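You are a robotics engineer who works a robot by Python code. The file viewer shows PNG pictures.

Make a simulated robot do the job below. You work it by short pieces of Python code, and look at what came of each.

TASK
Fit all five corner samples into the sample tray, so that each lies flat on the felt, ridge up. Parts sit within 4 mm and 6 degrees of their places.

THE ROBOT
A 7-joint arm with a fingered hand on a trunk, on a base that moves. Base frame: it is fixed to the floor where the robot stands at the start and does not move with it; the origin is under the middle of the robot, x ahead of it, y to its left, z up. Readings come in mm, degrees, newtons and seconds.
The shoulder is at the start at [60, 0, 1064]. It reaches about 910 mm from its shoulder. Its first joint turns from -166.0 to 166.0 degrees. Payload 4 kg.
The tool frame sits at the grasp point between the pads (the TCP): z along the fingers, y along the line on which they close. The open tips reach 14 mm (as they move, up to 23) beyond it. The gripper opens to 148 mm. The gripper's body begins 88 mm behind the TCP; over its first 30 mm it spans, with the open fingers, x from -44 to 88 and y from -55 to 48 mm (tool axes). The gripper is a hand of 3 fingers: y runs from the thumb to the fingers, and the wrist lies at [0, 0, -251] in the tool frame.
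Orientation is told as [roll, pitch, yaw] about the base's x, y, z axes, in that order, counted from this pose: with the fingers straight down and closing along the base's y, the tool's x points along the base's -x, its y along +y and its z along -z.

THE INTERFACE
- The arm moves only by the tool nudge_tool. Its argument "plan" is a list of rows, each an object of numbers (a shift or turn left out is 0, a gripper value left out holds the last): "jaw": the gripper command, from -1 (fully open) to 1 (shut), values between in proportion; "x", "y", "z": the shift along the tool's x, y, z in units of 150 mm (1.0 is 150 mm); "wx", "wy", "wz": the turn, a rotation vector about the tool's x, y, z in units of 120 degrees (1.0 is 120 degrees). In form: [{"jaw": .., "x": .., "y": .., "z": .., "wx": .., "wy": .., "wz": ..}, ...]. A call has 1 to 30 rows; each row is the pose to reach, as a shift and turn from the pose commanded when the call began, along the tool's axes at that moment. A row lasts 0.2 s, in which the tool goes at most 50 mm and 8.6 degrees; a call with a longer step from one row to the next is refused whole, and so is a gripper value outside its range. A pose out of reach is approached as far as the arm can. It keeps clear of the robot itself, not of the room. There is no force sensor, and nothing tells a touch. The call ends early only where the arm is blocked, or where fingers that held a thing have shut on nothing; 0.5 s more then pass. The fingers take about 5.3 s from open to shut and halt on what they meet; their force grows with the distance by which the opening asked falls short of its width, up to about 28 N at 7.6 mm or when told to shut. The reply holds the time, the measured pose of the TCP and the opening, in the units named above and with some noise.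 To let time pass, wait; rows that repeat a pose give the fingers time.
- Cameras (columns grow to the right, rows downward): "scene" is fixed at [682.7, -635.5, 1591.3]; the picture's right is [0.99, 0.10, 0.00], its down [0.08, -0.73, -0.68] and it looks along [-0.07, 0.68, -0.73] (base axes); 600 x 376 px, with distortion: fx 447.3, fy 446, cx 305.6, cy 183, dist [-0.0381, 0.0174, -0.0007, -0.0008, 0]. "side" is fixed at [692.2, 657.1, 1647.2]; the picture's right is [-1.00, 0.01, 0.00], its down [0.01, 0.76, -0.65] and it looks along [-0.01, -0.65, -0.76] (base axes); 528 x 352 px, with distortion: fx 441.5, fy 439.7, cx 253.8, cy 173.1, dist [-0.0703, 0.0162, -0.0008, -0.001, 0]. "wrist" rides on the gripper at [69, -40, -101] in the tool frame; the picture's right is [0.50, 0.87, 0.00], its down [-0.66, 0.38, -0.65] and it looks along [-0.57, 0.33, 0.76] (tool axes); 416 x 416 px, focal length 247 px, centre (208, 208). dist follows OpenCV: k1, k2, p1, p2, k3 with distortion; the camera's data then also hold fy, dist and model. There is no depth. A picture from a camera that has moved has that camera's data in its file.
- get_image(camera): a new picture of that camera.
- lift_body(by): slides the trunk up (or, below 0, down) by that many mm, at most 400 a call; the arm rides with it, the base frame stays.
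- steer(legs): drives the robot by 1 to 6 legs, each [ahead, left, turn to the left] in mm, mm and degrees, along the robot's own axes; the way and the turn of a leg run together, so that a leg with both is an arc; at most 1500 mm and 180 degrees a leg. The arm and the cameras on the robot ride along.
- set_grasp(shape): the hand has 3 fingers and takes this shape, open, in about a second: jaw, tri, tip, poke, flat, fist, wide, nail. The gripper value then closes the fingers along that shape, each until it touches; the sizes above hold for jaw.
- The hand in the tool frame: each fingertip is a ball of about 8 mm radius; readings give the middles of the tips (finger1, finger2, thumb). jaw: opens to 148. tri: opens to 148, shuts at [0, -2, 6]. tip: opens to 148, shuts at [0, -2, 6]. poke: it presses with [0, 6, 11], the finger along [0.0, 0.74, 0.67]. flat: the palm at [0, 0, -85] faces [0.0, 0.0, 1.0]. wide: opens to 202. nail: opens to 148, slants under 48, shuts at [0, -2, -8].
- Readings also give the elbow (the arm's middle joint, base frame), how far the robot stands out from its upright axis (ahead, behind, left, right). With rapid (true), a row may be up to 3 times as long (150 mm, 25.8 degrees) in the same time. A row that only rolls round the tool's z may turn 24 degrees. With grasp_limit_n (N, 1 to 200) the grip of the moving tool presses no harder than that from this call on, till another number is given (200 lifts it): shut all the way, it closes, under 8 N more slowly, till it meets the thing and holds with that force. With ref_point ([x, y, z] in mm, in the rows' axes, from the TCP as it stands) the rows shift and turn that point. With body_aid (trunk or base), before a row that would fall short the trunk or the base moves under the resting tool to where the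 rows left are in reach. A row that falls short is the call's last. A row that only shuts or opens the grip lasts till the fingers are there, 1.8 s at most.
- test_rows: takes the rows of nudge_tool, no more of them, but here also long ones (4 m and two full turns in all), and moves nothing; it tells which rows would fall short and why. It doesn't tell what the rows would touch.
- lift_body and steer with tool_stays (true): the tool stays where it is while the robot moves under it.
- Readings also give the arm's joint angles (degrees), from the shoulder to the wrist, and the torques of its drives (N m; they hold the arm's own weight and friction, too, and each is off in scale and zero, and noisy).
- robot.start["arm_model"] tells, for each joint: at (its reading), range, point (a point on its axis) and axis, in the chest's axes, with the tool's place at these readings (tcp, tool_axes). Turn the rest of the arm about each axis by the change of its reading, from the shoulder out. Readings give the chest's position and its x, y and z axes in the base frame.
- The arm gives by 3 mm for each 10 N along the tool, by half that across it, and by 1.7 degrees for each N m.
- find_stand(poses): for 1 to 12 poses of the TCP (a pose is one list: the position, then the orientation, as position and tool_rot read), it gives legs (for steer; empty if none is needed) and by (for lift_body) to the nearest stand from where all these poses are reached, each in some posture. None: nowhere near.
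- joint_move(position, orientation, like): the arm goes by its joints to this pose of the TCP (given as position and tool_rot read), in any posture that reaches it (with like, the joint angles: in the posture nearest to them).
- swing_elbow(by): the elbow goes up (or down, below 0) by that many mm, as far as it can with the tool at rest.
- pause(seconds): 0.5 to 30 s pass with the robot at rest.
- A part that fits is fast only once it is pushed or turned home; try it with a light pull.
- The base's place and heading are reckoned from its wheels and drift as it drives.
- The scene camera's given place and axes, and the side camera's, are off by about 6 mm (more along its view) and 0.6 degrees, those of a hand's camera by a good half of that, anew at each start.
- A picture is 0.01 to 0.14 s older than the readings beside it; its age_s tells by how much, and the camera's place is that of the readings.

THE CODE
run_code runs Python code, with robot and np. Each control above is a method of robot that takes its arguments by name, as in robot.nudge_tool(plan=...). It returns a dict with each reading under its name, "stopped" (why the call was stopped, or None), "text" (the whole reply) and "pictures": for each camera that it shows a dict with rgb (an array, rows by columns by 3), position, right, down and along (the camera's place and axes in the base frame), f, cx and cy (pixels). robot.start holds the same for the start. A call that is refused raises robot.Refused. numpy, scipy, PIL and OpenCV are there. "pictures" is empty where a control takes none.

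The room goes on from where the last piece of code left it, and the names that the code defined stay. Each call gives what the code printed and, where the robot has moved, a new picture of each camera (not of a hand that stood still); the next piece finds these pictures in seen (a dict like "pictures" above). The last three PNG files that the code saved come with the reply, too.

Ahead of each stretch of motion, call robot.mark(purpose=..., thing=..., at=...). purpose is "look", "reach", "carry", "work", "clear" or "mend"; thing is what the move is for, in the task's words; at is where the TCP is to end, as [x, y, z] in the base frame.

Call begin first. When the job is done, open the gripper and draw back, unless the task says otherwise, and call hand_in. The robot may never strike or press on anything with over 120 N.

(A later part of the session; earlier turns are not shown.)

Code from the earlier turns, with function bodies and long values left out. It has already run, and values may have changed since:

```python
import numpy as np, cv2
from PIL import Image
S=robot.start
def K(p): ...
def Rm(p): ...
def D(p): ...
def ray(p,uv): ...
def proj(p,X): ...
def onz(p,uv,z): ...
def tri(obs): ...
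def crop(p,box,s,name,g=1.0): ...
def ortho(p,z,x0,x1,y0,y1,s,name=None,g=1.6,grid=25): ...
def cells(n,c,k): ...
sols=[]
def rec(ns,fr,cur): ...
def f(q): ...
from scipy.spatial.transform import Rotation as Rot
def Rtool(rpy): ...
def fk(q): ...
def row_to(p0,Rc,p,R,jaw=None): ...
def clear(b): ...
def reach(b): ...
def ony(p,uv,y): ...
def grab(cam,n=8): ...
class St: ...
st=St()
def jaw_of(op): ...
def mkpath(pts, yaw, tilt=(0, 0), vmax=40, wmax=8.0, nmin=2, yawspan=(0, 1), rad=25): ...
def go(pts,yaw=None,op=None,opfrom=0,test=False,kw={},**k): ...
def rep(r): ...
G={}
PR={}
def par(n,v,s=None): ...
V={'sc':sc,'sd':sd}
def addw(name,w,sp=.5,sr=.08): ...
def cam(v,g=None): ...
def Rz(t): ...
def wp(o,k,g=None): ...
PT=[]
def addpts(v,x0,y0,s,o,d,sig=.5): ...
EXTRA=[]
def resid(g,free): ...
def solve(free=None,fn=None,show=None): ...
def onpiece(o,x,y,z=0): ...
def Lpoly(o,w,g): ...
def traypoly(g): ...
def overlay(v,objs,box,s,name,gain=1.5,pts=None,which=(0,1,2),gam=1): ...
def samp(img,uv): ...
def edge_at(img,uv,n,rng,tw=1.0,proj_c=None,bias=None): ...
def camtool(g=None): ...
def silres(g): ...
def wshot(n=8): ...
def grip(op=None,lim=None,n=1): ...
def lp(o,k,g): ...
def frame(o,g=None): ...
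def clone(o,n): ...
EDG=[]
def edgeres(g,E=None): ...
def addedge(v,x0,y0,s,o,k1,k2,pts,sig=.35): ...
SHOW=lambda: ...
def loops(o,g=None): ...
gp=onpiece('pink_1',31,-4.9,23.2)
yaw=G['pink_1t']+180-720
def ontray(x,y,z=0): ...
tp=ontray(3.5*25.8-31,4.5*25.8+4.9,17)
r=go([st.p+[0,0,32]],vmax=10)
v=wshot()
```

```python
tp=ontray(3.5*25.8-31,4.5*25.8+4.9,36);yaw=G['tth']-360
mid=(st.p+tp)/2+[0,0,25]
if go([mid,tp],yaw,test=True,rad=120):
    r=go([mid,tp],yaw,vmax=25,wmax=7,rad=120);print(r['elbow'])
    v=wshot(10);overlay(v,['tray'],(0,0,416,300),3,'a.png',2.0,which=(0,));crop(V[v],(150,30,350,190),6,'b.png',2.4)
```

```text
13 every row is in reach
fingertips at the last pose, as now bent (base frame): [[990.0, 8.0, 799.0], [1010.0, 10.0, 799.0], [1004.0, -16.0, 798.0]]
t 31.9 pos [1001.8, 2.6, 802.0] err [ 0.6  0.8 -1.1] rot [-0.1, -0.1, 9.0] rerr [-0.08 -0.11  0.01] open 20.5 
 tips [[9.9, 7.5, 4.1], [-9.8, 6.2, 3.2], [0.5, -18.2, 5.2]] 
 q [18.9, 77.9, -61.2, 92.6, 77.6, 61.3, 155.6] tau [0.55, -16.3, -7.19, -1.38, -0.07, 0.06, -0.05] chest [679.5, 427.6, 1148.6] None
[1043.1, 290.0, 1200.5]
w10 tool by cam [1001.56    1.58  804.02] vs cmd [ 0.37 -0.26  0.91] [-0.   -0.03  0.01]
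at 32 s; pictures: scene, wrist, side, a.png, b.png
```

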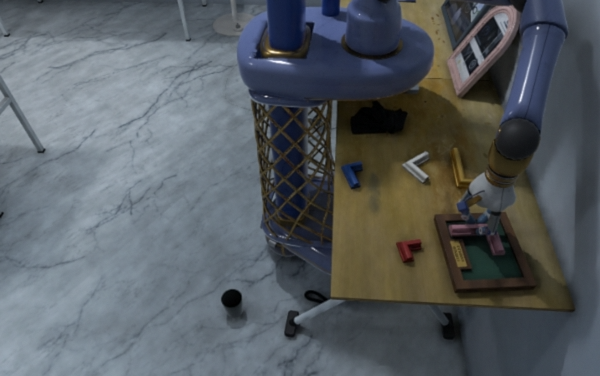

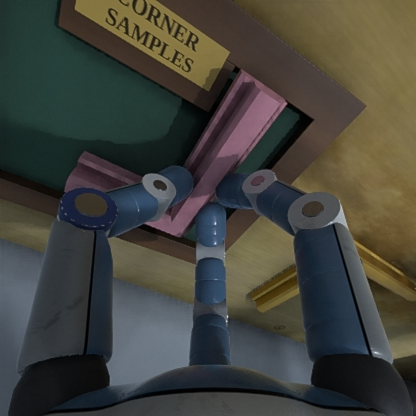

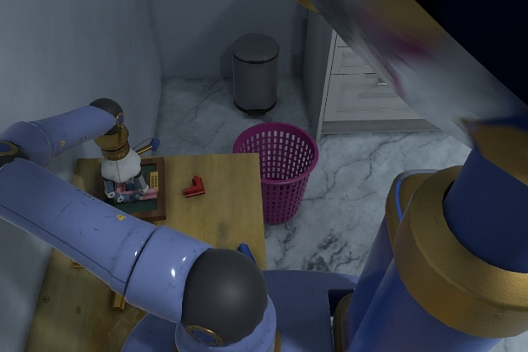

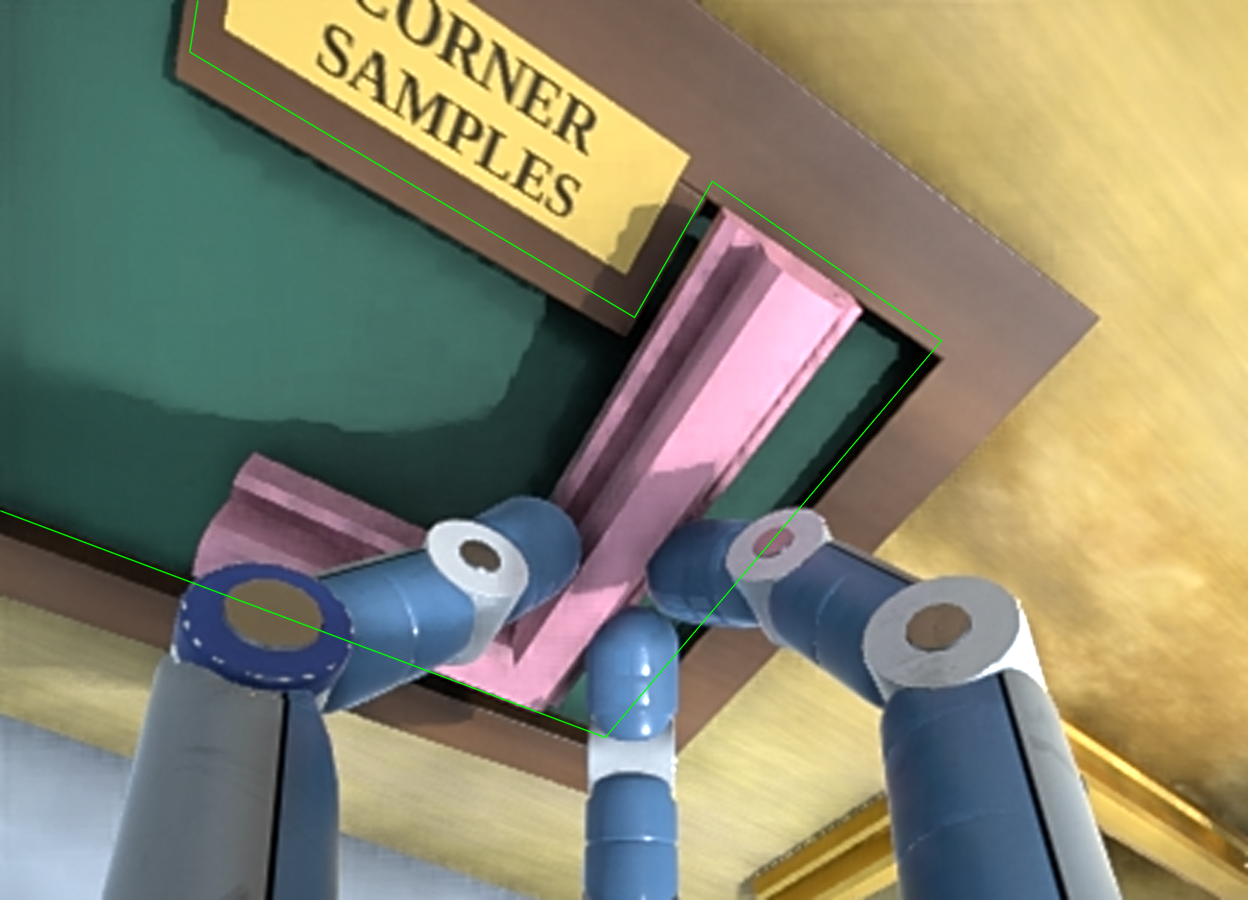

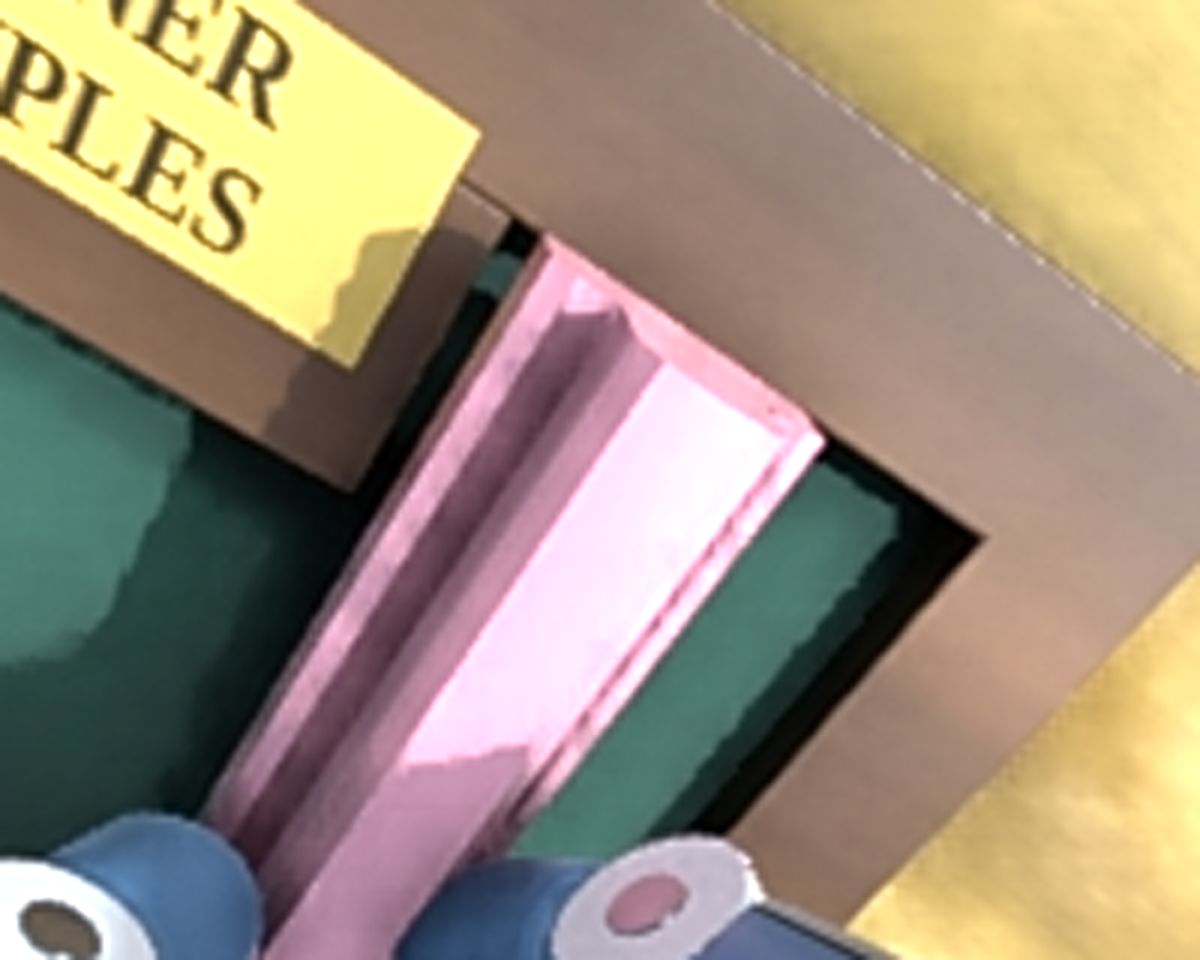

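```python
def toolpose(v,g=None):
    c=cam(v,g);cc,RR=camtool(g);R=Rm(c).T@RR;return c['position']-R@cc,R
def fmask(v):
    tips=np.array(V[v]['r'][2]['fingertips']) if 'r' in V[v] else np.array(S['fingertips']);cc,RR=camtool()
    q=(tips-cc)@RR.T;uv=q[:,:2]/q[:,2:]*247.2+208;m=np.zeros((416,416),np.uint8);I=lambda p:(int(round(p[0])),int(round(p[1])))
    ops=[5,20,40,70,106,148];dj=np.array([(170,188),(159,186),(142,179),(113,168),(75,155),(35,137)]);mj=np.array([(103,210),(88,207),(66,205),(36,203),(10,205),(27,203)])
    for i,mir in((2,0),(0,1)):
        op=2*(np.hypot(*tips[i,:2])-8);a=np.array([np.interp(op,ops,dj[:,k]) for k in(0,1)]);b=np.array([np.interp(op,ops,mj[:,k]) for k in(0,1)]);c=np.array([62.,350])
        if mir: a=np.array([418-a[0],a[1]-9]);b[0]=411-b[0];c[0]=415-c[0]
        cv2.line(m,I(uv[i]),I(a),1,44);cv2.line(m,I(a),I(b),1,48);cv2.line(m,I(a+[0,14]),I(b+[0,14]),1,42);cv2.circle(m,I(b),37,1,-1);cv2.line(m,I(b+[0,20]),I(c),1,76);cv2.circle(m,I(c),62,1,-1)
    cv2.line(m,I(uv[1]),I((uv[1][0],416)),1,38);m[345:]=1;m[:3]=1;m[:,:3]=1;m[:,-3:]=1
    return m
def inpoly(poly,xy):
    x,y=xy[:,0],xy[:,1];ins=np.zeros(len(x),bool)
    for (x1,y1),(x2,y2) in zip(poly,np.roll(poly,-1,0)):
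        if y1!=y2: ins^=((y1>y)!=(y2>y))&(x<(x2-x1)*(y-y1)/(y2-y1)+x1)
    return ins
def hidden(X,C,objs):
    d=C-X;d/=np.linalg.norm(d);Q=X+np.arange(1.2,70,.6)[:,None]*d
    for o in objs:
        p,R=frame(o);q=(Q-p)@R
        if o=='tray':
            m=G['rim']
            if np.any((q[:,2]<0)&(q[:,0]>-m)&(q[:,0]<G['W']+m)&(q[:,1]>-m)&(q[:,1]<G['H']+m)&~inpoly(traypoly(G),q)):return True
        else:
            for w,h in((G['wb'],G['hb']),(G['ww'],G['hw']),(G['ww']*.65,G['ht'])):
                if np.any((q[:,2]>0)&(q[:,2]<h)&inpoly(Lpoly(o,w,G),q)):return True
    return False
_lp1=lp
def lp(o,k,g):
    if o=='tray' and k[0] in'pq': q=traypoly(g)[int(k[1])];return (q[0],q[1],0 if k[0]=='p' else -g['dep'])
    return _lp1(o,k,g)
def edges_of(o,v):
    C=cam(v)['position'];p,R=frame(o);c=(C-p)@R;E=[]
    if o=='tray':
        T=traypoly(G)
        for i in range(8): E.append((f'p{i}',f'p{(i+1)%8}'))
        return E+[('o00','o10'),('o10','o11'),('o11','o01'),('o01','o00')]
    L=Lpoly(o,G['wb'],G)
    for i in range(6):
        j=(i+1)%6;t=L[j]-L[i];n=np.array([t[1],-t[0]])/np.linalg.norm(t);dist=n@(c[:2]-L[i])
        if dist>(8 if i in(1,4) else 22): E.append((f'f{i}',f'f{j}'))
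        if i not in(1,4):
            if dist>22 or dist<0: E.append((f's{i}',f's{j}'))
            if dist>35: E.append((f'w{i}',f'w{j}'))
    return E
def autoedges(v,o,occ=(),rng=2.,step=5,minm=3.,skip=(),sig=.6,only=None):
    p=cam(v);m=fmask(v) if v[0]=='w' else None;out=[];img=V[v]['rgbf']
    for k1,k2 in (only or edges_of(o,v)):
        if k1 in skip: continue
        A,B=wp(o,k1),wp(o,k2)
        if min((A-p['position'])@p['along'],(B-p['position'])@p['along'])<15: continue
        a,b=proj(p,[A,B]);L=np.linalg.norm(b-a);t=(b-a)/L;n=np.array([-t[1],t[0]]);pts=[]
        if L<10: continue
        for f in np.linspace(3.5/L,1-3.5/L,int(min(max(2,L/step),40))):
            X=A+(B-A)*f;uv=proj(p,X)[0]
            if not(4<uv[0]<img.shape[1]-5 and 4<uv[1]<img.shape[0]-5) or (m is not None and m[int(uv[1]),int(uv[0])]): continue
            if hidden(X,p['position'],[o]): continue
            oo=[x for x in occ if x!=o]
            if oo and any(hidden(X+dd,p['position'],oo) for dd in(np.zeros(3),1.3*p['right']+[0,0,1.5],-1.3*p['right']+[0,0,1.5],np.array([0,0,2.5]))): continue
            e,mag=edge_at(img,uv,n,rng,1.5,bias=rng*.6)
            if e is not None and mag>minm: pts.append(e)
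        if len(pts)>=2: out.append((v,o,k1,k2,np.array(pts),sig*max(1,np.sqrt(len(pts)/8))))
    return out
def setedges(v,o,**k):
    EDG[:]=[e for e in EDG if not(e[0]==v and e[1]==o)]+autoedges(v,o,**k)
def epts(v): return np.vstack([e[4] for e in EDG if e[0]==v])
def ereport(v):
    print(v,' '.join(f"{e[1]}.{e[2]}:{(edgeres(G,[e])*e[5]).mean():.2f}±{(edgeres(G,[e])*e[5]).std():.2f}({len(e[4])})" for e in EDG if e[0]==v))
def held_from(o,v0,n,v):
    p0,R0_=toolpose(v0);p1,R1=toolpose(v);p,R=frame(o);p=p1+R1@R0_.T@(p-p0);R=R1@R0_.T@R
    t=np.degrees(np.arctan2(R[1,0]-R[0,1],R[0,0]+R[1,1]));ab=np.degrees(Rot.from_matrix(Rz(t).T@R).as_rotvec())
    for k,x,s in zip('xyztab',[*p,t,ab[0],ab[1]],[3,3,2,4,4,4]): par(n+k,x,s)
addpts('w7',200,55,11,'pink_1',dict(f2=(432,127),s2=(447,157),s1=(948,498),f1=(908,447)),.4)
addpts('w7',55,140,7,'pink_1',dict(f4=(188,83),s4=(154,122),w4=(92,249)),.4)
addpts('w10',150,30,6,'tray',dict(p3=(990,538),p4=(513,216),p5=(351,494)),.5)
addpts('w10',0,0,3,'tray',dict(p6=(175,78),o01=(1100,318)),.6)
held_from('pink_1','w7','pink_H','w10')
solve(show=False)
for it in range(2):
    for v_,o,occ in(('w3','pink',()),('w4','pink',()),('w6','pink_1',()),('w7','pink_1',()),('w10','tray',('pink_H',)),('w10','pink_H',()),('w2','tray',()),('w1','tray',())): setedges(v_,o,occ=occ,rng=3 if(it==0 and v_=='w10') else 1.5)
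    solve(show=SHOW() if it else False)
for v_ in('w1','w2','w3','w4','w6','w7','w10'): ereport(v_);print('   ',[round(G[f'{v_}_{i}'],2) for i in range(6)])
overlay('w10',['tray','pink_H'],(0,0,400,280),3,'a.png',2.0,pts=epts('w10'));overlay('w7',['pink_1'],(50,55,310,250),4,'b.png',2.0,pts=epts('w7'))
```

```text
rms 0.53 1298 c=25.75(0.09) wb=24.97(0.10) wr=10.88(0.41) hb=7.17(0.12) ht=18.10(0.30) zt=751.07(0.56) tx=962.55(0.45) ty=-126.70(0.61) tth=9.13(0.10) W=129.96(0.36) H=155.37(0.47) rim=19.34(0.10) zr=769.59(0.59) dep=7.00(3.00) bx=25.86(0.16) by0=25.96(0.49) by1=102.68(0.45) goldx=993.25(0.59) goldy=162.73(0.55) goldt=3.52(0.27) pinkx=737.97(0.41) pinky=-9.95(0.36) pinkt=272.96(0.12) whitex=863.61(0.61) whitey=209.69(0.74) whitet=-49.21(0.57) bluex=704.22(1.04) bluey=179.37(1.26) bluet=291.24(1.21) redx=842.22(0.50) redy=-46.59(0.60) redt=286.89(0.82) wm0=-0.62(0.24) wm1=-3.13(0.22) wm2=-4.65(0.29) wm3=0.04(0.07) wm4=-0.35(0.09) wm5=-0.18(0.06) rv=8.46(0.09) ww=13.18(0.11) hw=15.98(0.16) pink_1x=733.31(0.46) pink_1y=-10.62(0.45) pink_1t=276.31(0.11) pink_Hx=1031.15(0.49) pink_Hy=1.02(0.54) pink_Hz=781.38(0.99) pink_Ht=-171.03(0.33) pink_Ha=-1.73(0.58) pink_Hb=-0.77(0.85)
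w1 tray.p1:0.20±0.05(18) tray.p2:-0.03±0.15(12) tray.o10:-0.16±0.16(21) tray.o11:0.02±0.16(15)
    [-0.45, -0.25, -0.31, -0.09, 0.09, 0.07]
w2 tray.p0:0.03±0.05(12) tray.p1:-0.01±0.09(14) tray.p2:0.04±0.08(14) tray.p3:0.14±0.08(5) tray.p4:-0.25±0.05(2) tray.p5:0.12±0.04(6) tray.p7:0.13±0.05(2) tray.o00:0.08±0.09(15) tray.o10:0.24±0.33(17) tray.o11:0.11±0.10(19) tray.o01:0.09±0.29(15)
    [0.52, -0.15, -0.61, -0.06, -0.09, -0.02]
w3 pink.s0:-0.13±0.15(21) pink.f2:-0.10±0.13(21) pink.s2:0.11±0.14(21) pink.w2:0.01±0.17(22) pink.f3:-1.33±0.12(5) pink.s3:0.24±0.13(17) pink.f4:0.24±0.22(7) pink.s5:0.12±0.08(17)
    [-0.37, -0.36, -0.07, -0.02, 0.03, 0.0]
w4 pink.f2:0.07±0.03(10) pink.s2:0.12±0.06(11) pink.w2:-0.06±0.09(14) pink.f3:-0.02±0.05(16) pink.s3:-0.05±0.23(15) pink.f4:0.56±0.10(11) pink.s5:0.19±0.13(16)
    [0.34, -0.4, -0.49, 0.04, -0.04, -0.03]
w6 pink_1.f2:-0.17±0.15(11) pink_1.s2:0.25±0.13(12) pink_1.w2:-0.02±0.15(22) pink_1.f3:-0.05±0.06(14) pink_1.s3:0.04±0.07(13) pink_1.f4:0.63±0.11(9) pink_1.s5:0.28±0.12(14)
    [-0.2, -0.15, -0.24, 0.04, -0.03, -0.0]
w7 pink_1.s0:-0.13±0.23(23) pink_1.f1:0.07±0.08(10) pink_1.f2:0.22±0.06(21) pink_1.s2:0.22±0.07(20) pink_1.f3:-0.31±0.20(5) pink_1.s3:0.41±0.11(5) pink_1.w3:0.29±0.00(2)
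    [0.32, 0.27, -0.34, 0.02, -0.0, -0.03]
w10 tray.p1:0.02±0.16(19) tray.p2:-0.03±0.18(10) tray.p3:-0.05±0.14(8) tray.p4:0.03±0.11(10) tray.p5:0.00±0.07(34) tray.p6:-0.16±0.16(4) tray.o10:0.02±0.07(18) tray.o11:-0.10±0.33(21) tray.o01:0.05±0.46(17) pink_H.s0:0.05±0.05(11) pink_H.f1:-0.00±0.05(10) pink_H.f2:0.06±0.06(19) pink_H.s2:-0.01±0.07(18) pink_H.f3:-0.08±0.07(8) pink_H.s3:0.12±0.10(6)
    [0.55, -1.27, 0.06, -0.04, -0.02, -0.03]
at 32 s; pictures: a.png, b.png
```

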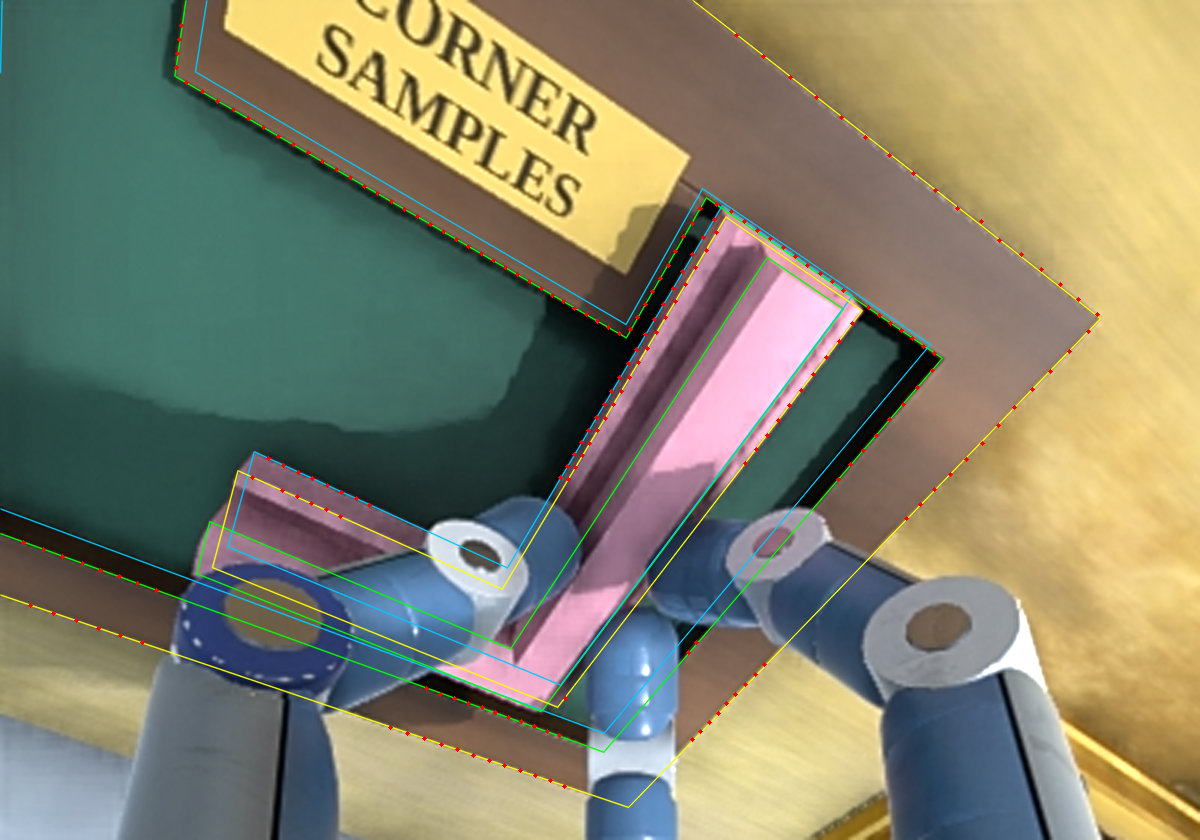

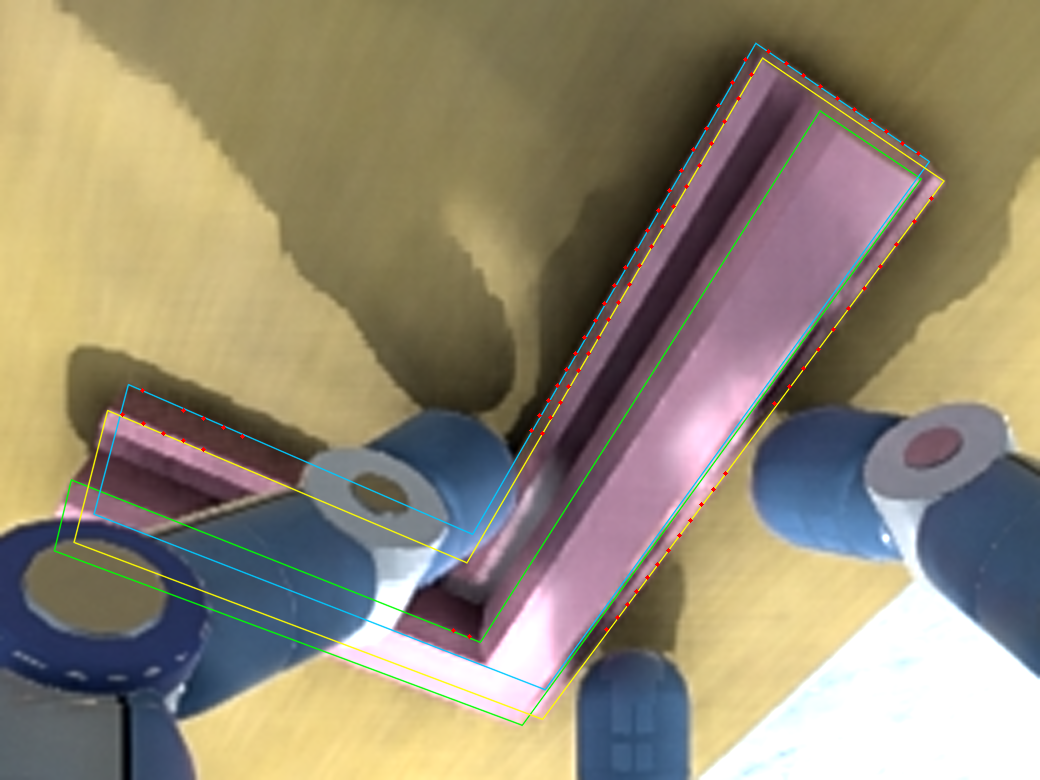

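```python
_eo=edges_of
def edges_of(o,v):
    E=_eo(o,v)
    if o=='tray':
        p,R=frame(o);c=(cam(v)['position']-p)@R;L=traypoly(G)
        for i in range(8):
            j=(i+1)%8;t=L[j]-L[i];n=-np.array([t[1],-t[0]])/np.linalg.norm(t)
            if n@(c[:2]-L[i])>.45*c[2]: E.append((f'q{i}',f'q{j}'))
    return E
setedges('w10','tray',occ=('pink_H',),rng=2);setedges('w2','tray',rng=1.5)
solve(['dep']);ereport('w10');ereport('w2')
SOL={n:(c,k) for n,c,k in sols[0]}
def nominal(n):
    c,k=SOL[n.split('_')[0]];return np.array([G['W']/2+(c[0]-2)*G['c'],G['H']/2+(c[1]-2.5)*G['c']]),90*k
def rel(o):
    pt,Rt=frame('tray');p,R=frame(o);xy,th=nominal(o);L=Lpoly(o,G['wb'],G);L=np.c_[L,np.zeros(6)]
    Q=(p+L@R.T-pt)@Rt;N=np.r_[xy,-G['dep']]+L@Rz(th).T
    print(o,'rot',np.degrees(Rot.from_matrix(Rt.T@R@Rz(th).T).as_rotvec()).round(2),'corner',((Q-N)[[0,3]].mean(0)).round(2),'endA',((Q-N)[[1,2]].mean(0)).round(2),'endB',((Q-N)[[4,5]].mean(0)).round(2))
def aim(o,dx,dy,dz,dth=0,level=1.):
    pt,Rt=frame('tray');p,R=frame(o);xy,th=nominal(o)
    p1=pt+Rt@np.array([xy[0]+dx,xy[1]+dy,dz-G['dep']]);R1=Rt@Rz(th+dth)
    w=Rot.from_matrix(R1@R.T).as_rotvec();w[:2]*=level;dR=Rot.from_rotvec(w).as_matrix()
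    gl=R.T@(st.p-p);gl[2]=0
    pn=p1+R1@gl+dR@(st.p-(p+R@gl));Rn=dR@st.R;yaw=st.yaw+np.degrees(w[2])
    return pn,yaw,tuple(np.degrees(Rot.from_matrix(Rn@Rtool([0,0,yaw]).T).as_rotvec())[:2])
rel('pink_H')
pn,yaw,tl=aim('pink_H',1.0,1.0,.8,level=.7);print(pn,yaw,tl,st.p)
r=go([pn+[0,0,11],pn],yaw,tilt=tl,vmax=5,yawspan=(0,.4),rad=3)
v=wshot(10)
def track(v,held=None,fixed=('tray',),loose=(),rngs=(3,1.5,1.5),skip={},prior=None):
    objs=list(fixed)+list(loose)+([held] if held else [])
    free=[f'{v}_{i}' for i in range(6)]+[o+k for o in loose for k in 'xytzab' if o+k in G]+([held+k for k in 'xyztab'] if held else [])
    for rg in rngs:
        for o in objs: setedges(v,o,occ=objs,rng=rg,skip=skip.get(o,()))
        E=[e for e in EDG if e[0]==v];Pp=[p for p in PT if p[0]==v]
        solve(free,lambda g:np.concatenate([edgeres(g,E)]+[(proj(cam(v,g),wp(o,k,g))[0]-uv)/s for _,o,k,uv,s in Pp]),show=False)
    solve(free,lambda g:np.concatenate([edgeres(g,E)]+[(proj(cam(v,g),wp(o,k,g))[0]-uv)/s for _,o,k,uv,s in Pp]));ereport(v)
held_from('pink_H','w10','pink_H2',v);track(v,'pink_H2',rngs=(2,1.5));rel('pink_H2')
overlay(v,['tray','pink_H2'],(0,0,416,280),3,'a.png',2.0,pts=epts(v));crop(V[v],(170,40,340,170),7,'b.png',2.4)
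```

```text
rms 0.53 1227 dep=7.41(0.17)
w10 pink_H.s0:0.05±0.05(11) pink_H.f1:-0.00±0.05(10) pink_H.f2:0.06±0.06(19) pink_H.s2:-0.01±0.07(18) pink_H.f3:-0.08±0.07(8) pink_H.s3:0.12±0.10(6) tray.p1:0.02±0.16(19) tray.p2:-0.06±0.16(10) tray.p3:-0.05±0.11(8) tray.p4:0.02±0.12(10) tray.p5:-0.00±0.08(34) tray.p6:-0.15±0.17(4) tray.o10:0.01±0.07(18) tray.o11:-0.10±0.33(21) tray.o01:0.05±0.45(17) tray.q1:0.32±0.75(16) tray.q2:-0.37±0.12(7)
w2 tray.p0:0.03±0.05(12) tray.p1:-0.01±0.09(14) tray.p2:0.03±0.09(14) tray.p3:0.12±0.10(5) tray.p4:-0.25±0.05(2) tray.p5:0.12±0.04(6) tray.p7:0.15±0.05(2) tray.o00:0.08±0.10(15) tray.o10:0.23±0.33(17) tray.o11:0.11±0.10(19) tray.o01:0.09±0.29(15) tray.q0:0.20±0.05(11) tray.q1:0.04±0.08(14) tray.q4:-0.13±0.05(2)
pink_H rot [ 1.73  0.77 -0.16] corner [-2.72 -1.1  19.21] endA [-2.71 -0.86 20.41] endB [-2.91 -1.07 17.27]
[1004.25005264    4.83107313  784.1312795 ] -350.8461778694857 (np.float64(-1.109964947268684), np.float64(-0.7237718058392683)) [1001.18469092    1.83821185  803.11134322]
t 33.4 pos [1004.6, 6.6, 783.6] err [ 0.3  1.8 -0.5] rot [-1.1, -0.5, 8.9] rerr [ 0.1   0.05 -0.26] open 19.8 
 tips [[9.9, 7.5, 4.1], [-9.8, 6.2, 3.2], [0.5, -18.2, 5.2]] 
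 q [18.7, 78.9, -59.2, 93.3, 80.1, 58.5, 154.3] tau [1.15, -16.29, -6.9, -1.43, -0.03, 0.01, -0.01] chest [679.5, 427.9, 1148.7] None
w11 tool by cam [1004.77    4.85  783.86] vs cmd [ 0.52  0.02 -0.28] [ 0.19  0.12 -0.16]
rms 0.28 147 w11_0=0.13(0.32) w11_1=0.11(0.25) w11_2=0.12(0.21) w11_3=0.01(0.07) w11_4=0.01(0.07) w11_5=-0.02(0.06) pink_H2x=1035.62(0.19) pink_H2y=4.08(0.44) pink_H2z=762.71(0.75) pink_H2t=-171.25(0.30) pink_H2a=-0.38(0.49) pink_H2b=-0.29(0.76)
w11 tray.p1:0.11±0.11(20) tray.o10:-0.05±0.05(18) tray.o11:-0.13±0.15(2) tray.o01:-0.19±1.12(3) tray.q1:-0.03±0.12(20) pink_H2.s0:-0.01±0.12(12) pink_H2.f1:0.01±0.08(10) pink_H2.f2:-0.09±0.07(14) pink_H2.s2:0.09±0.06(19) pink_H2.f3:-0.15±0.11(9) pink_H2.s3:0.14±0.13(8)
pink_H2 rot [ 0.38  0.29 -0.38] corner [2.17 1.22 0.54] endA [2.17 1.81 0.99] endB [1.74 1.22 0.11]
at 33 s; pictures: scene, wrist, side, a.png, b.png
```

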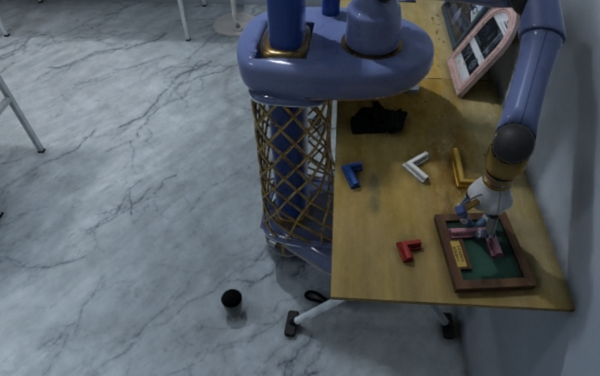

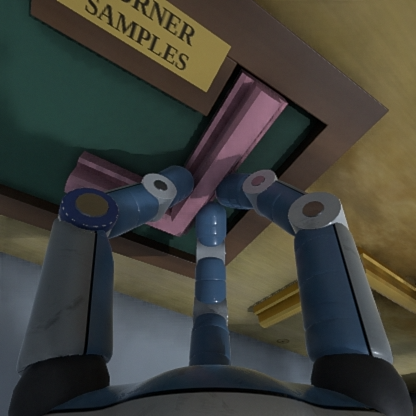

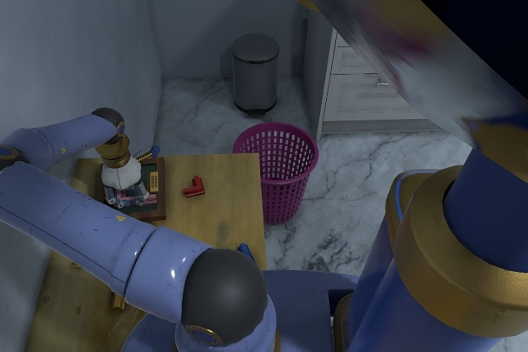

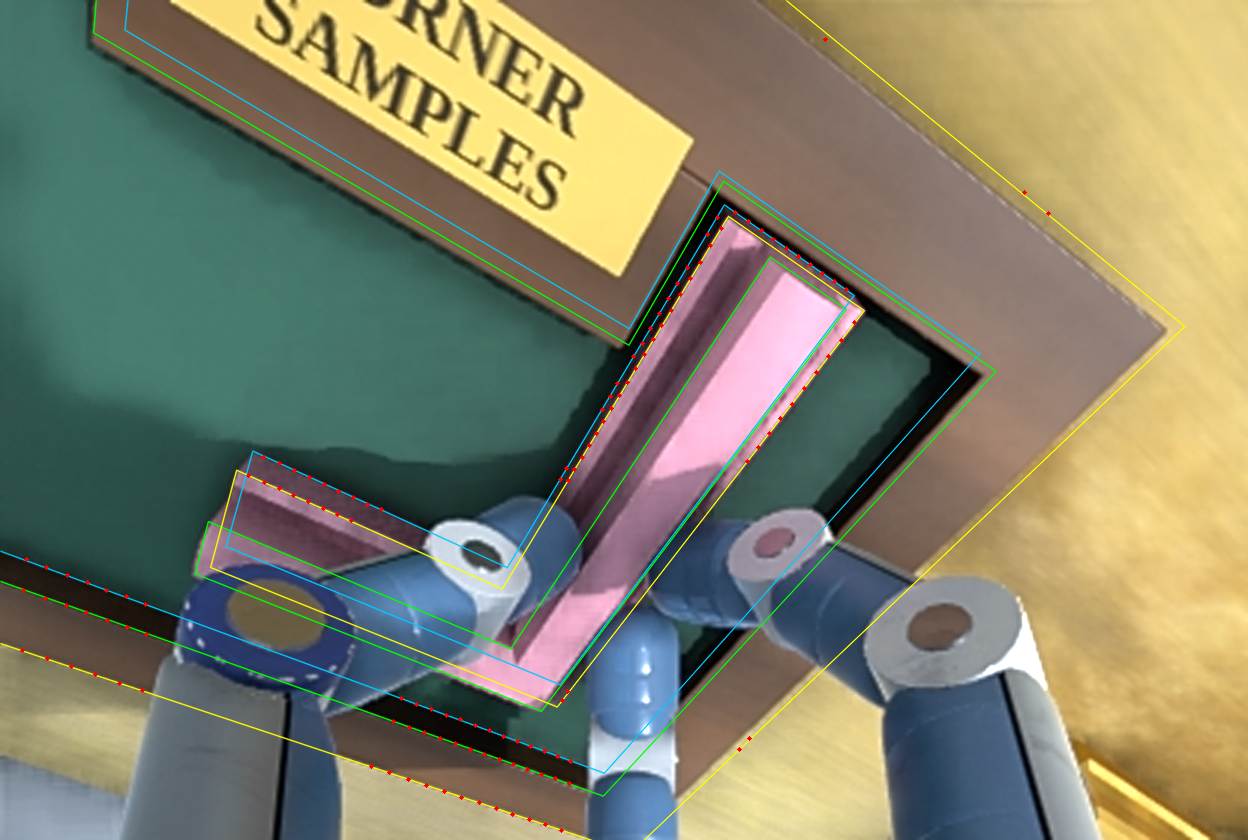

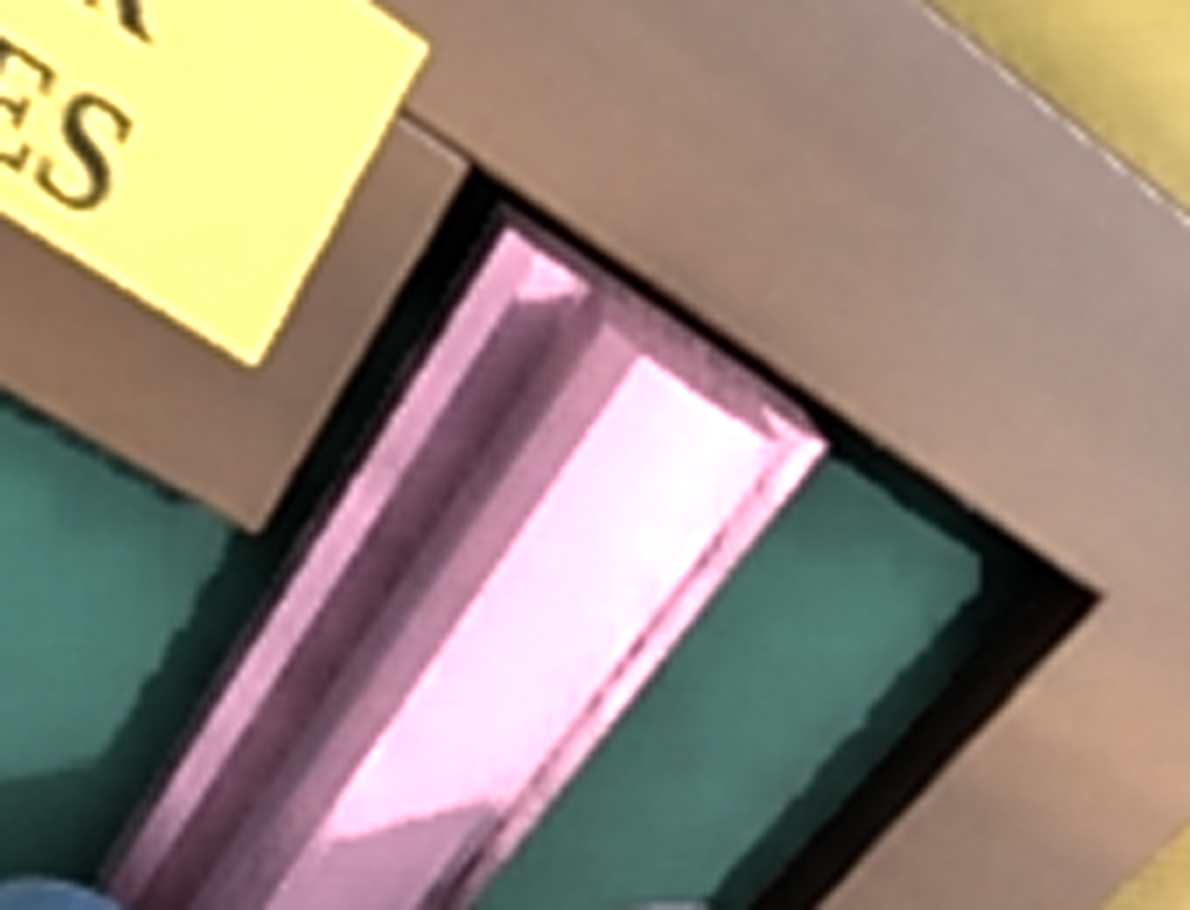

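```python
EDG[:]=[e for e in EDG if not(e[0]=='w11' and e[1]=='tray')]
addpts('w11',170,40,7,'tray',dict(p3=(1104,596),p4=(474,161),p5=(257,536)),.5)
addpts('w11',0,0,3,'tray',dict(p6=(91,42),o01=(1167,331)),.6)
for n in PR:
    if n[0]=='w' and n[1].isdigit(): PR[n]=(0,.8 if int(n[-1])<3 else .12)
solve([f'w11_{i}' for i in range(6)])
track('w11','pink_H2',rngs=(2,1.5))
SAME=[('pink_H','w10','pink_H2','w11')]
def sameres(g):
    out=[np.zeros(0)]
    for o1,v1,o2,v2 in SAME:
        q=[]
        for o,v_ in((o1,v1),(o2,v2)):
            c=cam(v_,g);q.append((np.array([wp(o,k,g) for k in('f0','f1','f5')])-c['position'])@Rm(c).T)
        out.append((q[0]-q[1]).ravel()/.2)
    return np.concatenate(out)
EXTRA[:]=[silres,edgeres,sameres]
solve(show=SHOW())
for v_ in('w2','w3','w4','w7','w10','w11'): ereport(v_);print('   ',[round(G[f'{v_}_{i}'],2) for i in range(6)],(toolpose(v_)[0]-V[v_]['r'][0]).round(2))
rel('pink_H');rel('pink_H2')
overlay('w11',['tray','pink_H2'],(0,0,416,280),3,'a.png',2.0,pts=epts('w11'))
```

```text
rms 0.58 1314 w11_0=0.27(0.27) w11_1=-0.13(0.25) w11_2=-0.25(0.22) w11_3=0.09(0.11) w11_4=0.01(0.11) w11_5=0.02(0.08)
rms 0.33 288 w11_0=1.29(0.19) w11_1=-0.13(0.18) w11_2=-1.52(0.09) w11_3=0.11(0.07) w11_4=-0.07(0.07) w11_5=-0.01(0.05) pink_H2x=1033.94(0.15) pink_H2y=4.62(0.32) pink_H2z=763.82(0.74) pink_H2t=-171.14(0.30) pink_H2a=-0.44(0.49) pink_H2b=-0.32(0.76)
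w11 tray.p1:0.05±0.11(20) tray.p2:0.03±0.17(14) tray.p3:-0.10±0.11(21) tray.p4:-0.12±0.07(12) tray.p5:-0.09±0.10(40) tray.p6:0.01±0.10(2) tray.o10:0.12±0.08(17) tray.o11:-0.08±0.24(21) tray.o01:0.23±0.59(16) tray.q1:-0.19±0.20(20) tray.q2:-0.43±0.17(10) pink_H2.s0:-0.00±0.13(12) pink_H2.f1:0.02±0.07(10) pink_H2.f2:-0.12±0.11(15) pink_H2.s2:0.11±0.05(19) pink_H2.f3:-0.17±0.08(9) pink_H2.s3:0.14±0.10(8)
rms 0.49 1645 c=25.84(0.10) wb=25.05(0.11) wr=10.91(0.40) hb=7.12(0.11) ht=17.97(0.30) zt=750.55(0.64) tx=962.92(0.51) ty=-127.51(0.66) tth=9.08(0.10) W=130.27(0.38) H=155.84(0.49) rim=19.38(0.08) zr=768.73(0.62) dep=7.60(0.14) bx=25.89(0.13) by0=26.54(0.47) by1=103.28(0.45) goldx=993.77(0.68) goldy=162.65(0.64) goldt=3.46(0.27) pinkx=738.07(0.52) pinky=-9.89(0.50) pinkt=272.91(0.13) whitex=863.96(0.67) whitey=209.85(0.83) whitet=-49.27(0.58) bluex=704.31(1.09) bluey=179.76(1.31) bluet=291.19(1.20) redx=842.37(0.56) redy=-46.81(0.66) redt=286.80(0.82) wm0=-0.50(0.25) wm1=-3.39(0.23) wm2=-4.45(0.30) wm3=0.14(0.07) wm4=-0.30(0.09) wm5=-0.17(0.06) rv=8.49(0.09) ww=13.21(0.12) hw=15.96(0.16) pink_1x=732.96(0.66) pink_1y=-10.40(0.65) pink_1t=276.27(0.13) pink_Hx=1031.77(0.55) pink_Hy=0.81(0.54) pink_Hz=780.34(0.82) pink_Ht=-171.13(0.25) pink_Ha=-1.56(0.42) pink_Hb=-0.72(0.61) pink_H2x=1034.73(0.56) pink_H2y=4.53(0.54) pink_H2z=762.68(0.83) pink_H2t=-171.14(0.25) pink_H2a=-0.59(0.42) pink_H2b=-0.21(0.61)
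w2 tray.p0:-0.01±0.05(12) tray.p1:-0.01±0.09(14) tray.p2:0.06±0.09(14) tray.p3:0.12±0.10(5) tray.p4:-0.16±0.05(2) tray.p5:0.10±0.04(6) tray.p7:0.14±0.05(2) tray.o00:0.05±0.10(15) tray.o10:0.23±0.33(17) tray.o11:0.16±0.10(19) tray.o01:0.10±0.29(15) tray.q0:0.21±0.05(11) tray.q1:0.08±0.08(14) tray.q4:0.02±0.05(2)
    [0.84, -0.18, -0.81, -0.12, -0.09, -0.06] [-0.63 -0.06 -0.33]
w3 pink.s0:-0.11±0.15(21) pink.f2:-0.07±0.13(21) pink.s2:0.11±0.14(21) pink.w2:0.03±0.17(22) pink.f3:-1.33±0.11(5) pink.s3:0.23±0.13(17) pink.f4:0.22±0.22(7) pink.s5:0.12±0.09(17)
    [-0.31, -0.66, -0.49, -0.03, 0.03, -0.03] [1.   0.05 0.39]
w4 pink.f2:0.09±0.03(10) pink.s2:0.09±0.05(11) pink.w2:-0.08±0.08(14) pink.f3:0.01±0.05(16) pink.s3:-0.06±0.23(15) pink.f4:0.55±0.10(11) pink.s5:0.20±0.13(16)
    [0.36, -0.85, -0.86, 0.08, -0.06, -0.04] [1.44 0.04 0.75]
w7 pink_1.s0:-0.09±0.22(23) pink_1.f1:0.07±0.08(10) pink_1.f2:0.23±0.06(21) pink_1.s2:0.21±0.07(20) pink_1.f3:-0.28±0.20(5) pink_1.s3:0.38±0.11(5) pink_1.w3:0.21±0.00(2)
    [0.56, 0.23, -0.44, 0.03, -0.0, -0.06] [-0.17  0.55  0.51]
w10 pink_H.s0:-0.01±0.10(11) pink_H.f1:-0.17±0.04(10) pink_H.f2:0.08±0.06(19) pink_H.s2:0.02±0.08(18) pink_H.f3:-0.01±0.07(8) pink_H.s3:0.13±0.09(6) tray.p1:-0.09±0.19(19) tray.p2:0.06±0.12(10) tray.p3:0.02±0.10(8) tray.p4:0.05±0.11(10) tray.p5:0.06±0.08(34) tray.p6:-0.11±0.16(4) tray.o10:-0.08±0.09(18) tray.o11:-0.04±0.27(21) tray.o01:0.00±0.46(17) tray.q1:0.40±0.70(16) tray.q2:-0.12±0.12(7)
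    [0.27, -1.61, 0.58, -0.07, 0.03, -0.0] [-0.52 -0.71 -0.69]
w11 tray.p1:-0.05±0.12(20) tray.p2:0.12±0.13(14) tray.p3:-0.08±0.11(21) tray.p4:-0.01±0.07(12) tray.p5:-0.02±0.11(40) tray.p6:-0.05±0.10(2) tray.o10:0.05±0.05(17) tray.o11:-0.06±0.17(21) tray.o01:0.11±0.59(16) tray.q1:-0.09±0.18(20) tray.q2:-0.19±0.17(10) pink_H2.s0:0.03±0.17(12) pink_H2.f1:0.17±0.06(10) pink_H2.f2:-0.11±0.11(15) pink_H2.s2:0.04±0.05(19) pink_H2.f3:-0.15±0.09(9) pink_H2.s3:0.07±0.12(8)
    [0.95, -0.47, -0.99, 0.08, -0.02, 0.0] [-0.78  0.25  0.26]
pink_H rot [ 1.56  0.72 -0.21] corner [-2.75 -0.82 19.21] endA [-2.74 -0.5  20.34] endB [-2.99 -0.8  17.46]
pink_H2 rot [ 0.59  0.21 -0.21] corner [0.77 2.39 1.55] endA [0.77 2.72 1.89] endB [0.53 2.39 0.9 ]
at 33 s; pictures: a.png
```

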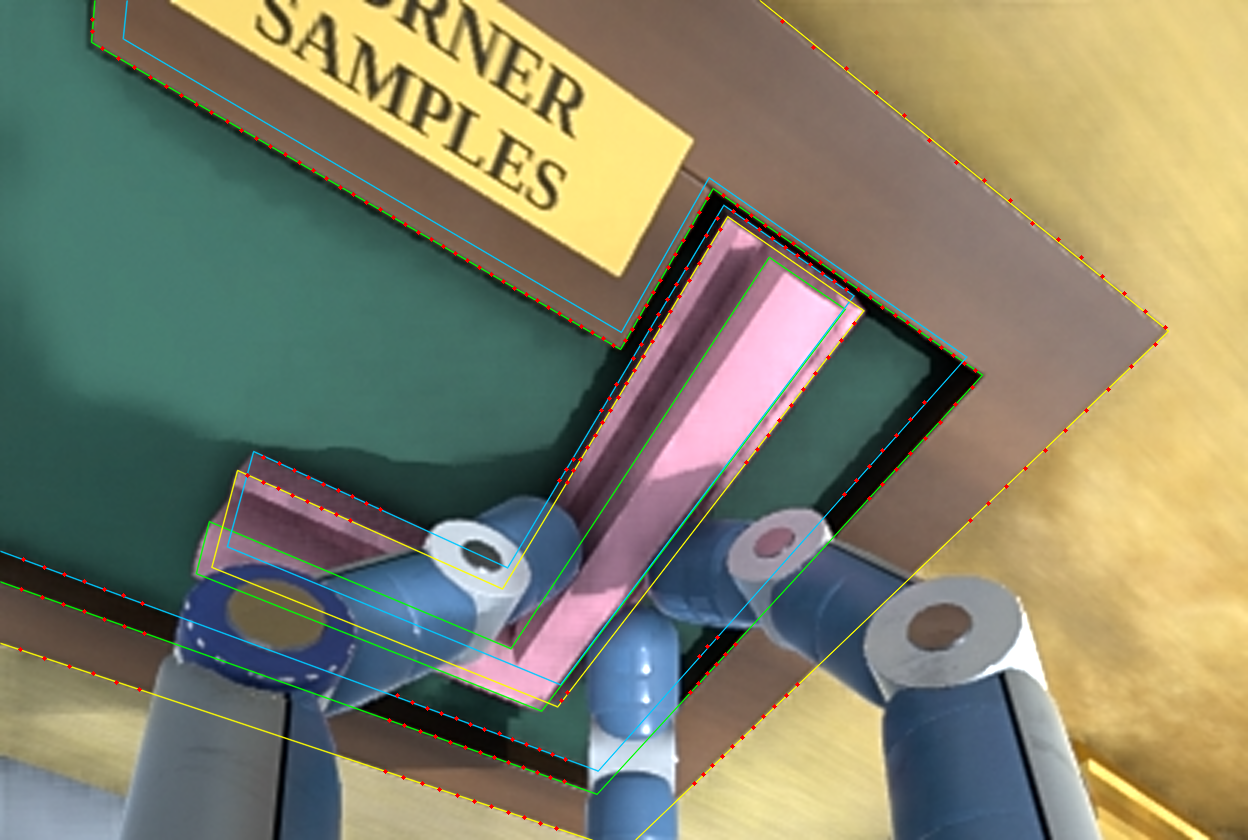

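```python
def coarse(v,objs,occ=(),span=2.4,stp=.6):
    # search the camera shift that puts the model's edges on picture edges
    from scipy.ndimage import gaussian_filter
    img=np.log(V[v]['rgbf']+12);gx=gaussian_filter(img,(1,1,0),order=(0,1,0));gy=gaussian_filter(img,(1,1,0),order=(1,0,0));p=cam(v);m=fmask(v);X=[];N=[]
    for o in objs:
        for k1,k2 in edges_of(o,v):
            A,B=wp(o,k1),wp(o,k2)
            if min((A-p['position'])@p['along'],(B-p['position'])@p['along'])<15: continue
            a,b=proj(p,[A,B]);L=np.linalg.norm(b-a);t=(b-a)/L
            for f in np.linspace(.04,.96,int(min(40,max(2,L/7)))):
                x=A+(B-A)*f;uv=proj(p,x)[0]
                if 8<uv[0]<407 and 8<uv[1]<407 and not m[int(uv[1]),int(uv[0])] and not hidden(x,p['position'],set(objs)|set(occ)): X.append(x);N.append([-t[1],t[0]])
    X=np.array(X);N=np.array(N);c=(X-p['position'])@Rm(p).T;s=np.arange(-span,span+.01,stp);Dd=np.array(np.meshgrid(s,s,s)).reshape(3,-1).T
    q=c[None]-Dd[:,None];uv=q[...,:2]/q[...,2:]*247.2+208
    sc_=np.sqrt(np.linalg.norm(samp(gx,uv)*N[None,:,:1]+samp(gy,uv)*N[None,:,1:],axis=2)).mean(1);return Dd[np.argmax(sc_)]
def lock(v,objs,occ=(),**k):
    d=coarse(v,objs,occ,**k);print('coarse',d.round(1))
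    for i in range(3): G[f'{v}_{i}']+=d[i]
def step(h,v0,n,fixed=('tray',),loose=(),skip={},box=(0,0,416,280)):
    v=wshot(10);held_from(h,v0,n,v);lock(v,fixed,(n,));held_from(h,v0,n,v)
    for k,s in zip('xyztab',(1,1,.5,1,.8,.8)): PR[n+k]=(G[n+k],s)
    track(v,n,fixed,loose,rngs=(2,1.5),skip=skip);rel(n);print('true-cmd',(toolpose(v)[0]-st.p).round(2))
    overlay(v,list(fixed)+list(loose)+[n],box,3,'a.png',2.0,pts=epts(v));return v
pn,yaw,tl=aim('pink_H2',0,-.8,0.,level=.5);print(pn-st.p)
r=go([pn],yaw,tilt=tl,vmax=3)
v=step('pink_H2','w11','pink_H3');crop(V[v],(170,40,340,170),7,'b.png',2.4)
```

```text
[-0.31789801 -3.27860017 -1.71961304]
t 34.3 pos [1003.3, 3.4, 783.8] err [-0.6  1.8  1.4] rot [-1.5, -0.5, 9.6] rerr [-0.02  0.14  0.23] open 20.0 
 tips [[10.0, 8.6, 3.3], [-9.4, 8.0, 4.6], [0.5, -18.2, 5.2]] 
 q [18.9, 79.0, -59.1, 93.1, 80.4, 58.0, 153.7] tau [1.59, -14.63, -5.98, -0.69, -0.1, -0.56, -0.04] chest [679.4, 428.3, 1148.7] None
w12 tool by cam [1004.17    3.37  783.84] vs cmd [0.24 1.82 1.43] [0.11 0.11 0.21]
coarse [ 0.  -0.6 -0.6]
rms 0.27 274 w12_0=-0.02(0.16) w12_1=-0.71(0.15) w12_2=-0.59(0.09) w12_3=-0.03(0.06) w12_4=0.05(0.06) w12_5=-0.01(0.05) pink_H3x=1034.70(0.14) pink_H3y=2.84(0.24) pink_H3z=762.45(0.39) pink_H3t=-170.39(0.22) pink_H3a=-0.36(0.34) pink_H3b=-0.42(0.48)
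w12 tray.p1:-0.03±0.14(21) tray.p2:0.16±0.14(13) tray.p3:0.09±0.13(21) tray.p4:0.02±0.03(12) tray.p5:-0.03±0.11(40) tray.p6:0.02±0.00(3) tray.o10:0.02±0.06(19) tray.o11:0.02±0.18(21) tray.o01:-0.10±0.61(16) tray.q1:-0.05±0.11(20) tray.q2:-0.17±0.17(10) pink_H3.s0:0.07±0.08(13) pink_H3.f1:0.01±0.05(10) pink_H3.f2:-0.05±0.18(9) pink_H3.s2:0.10±0.06(18) pink_H3.f3:-0.15±0.09(8) pink_H3.s3:0.13±0.08(8)
pink_H3 rot [0.36 0.42 0.53] corner [0.47 0.72 1.32] endA [ 0.48 -0.11  1.98] endB [1.06 0.73 0.92]
true-cmd [-0.43  1.1   1.38]
at 34 s; pictures: scene, wrist, side, a.png, b.png
```

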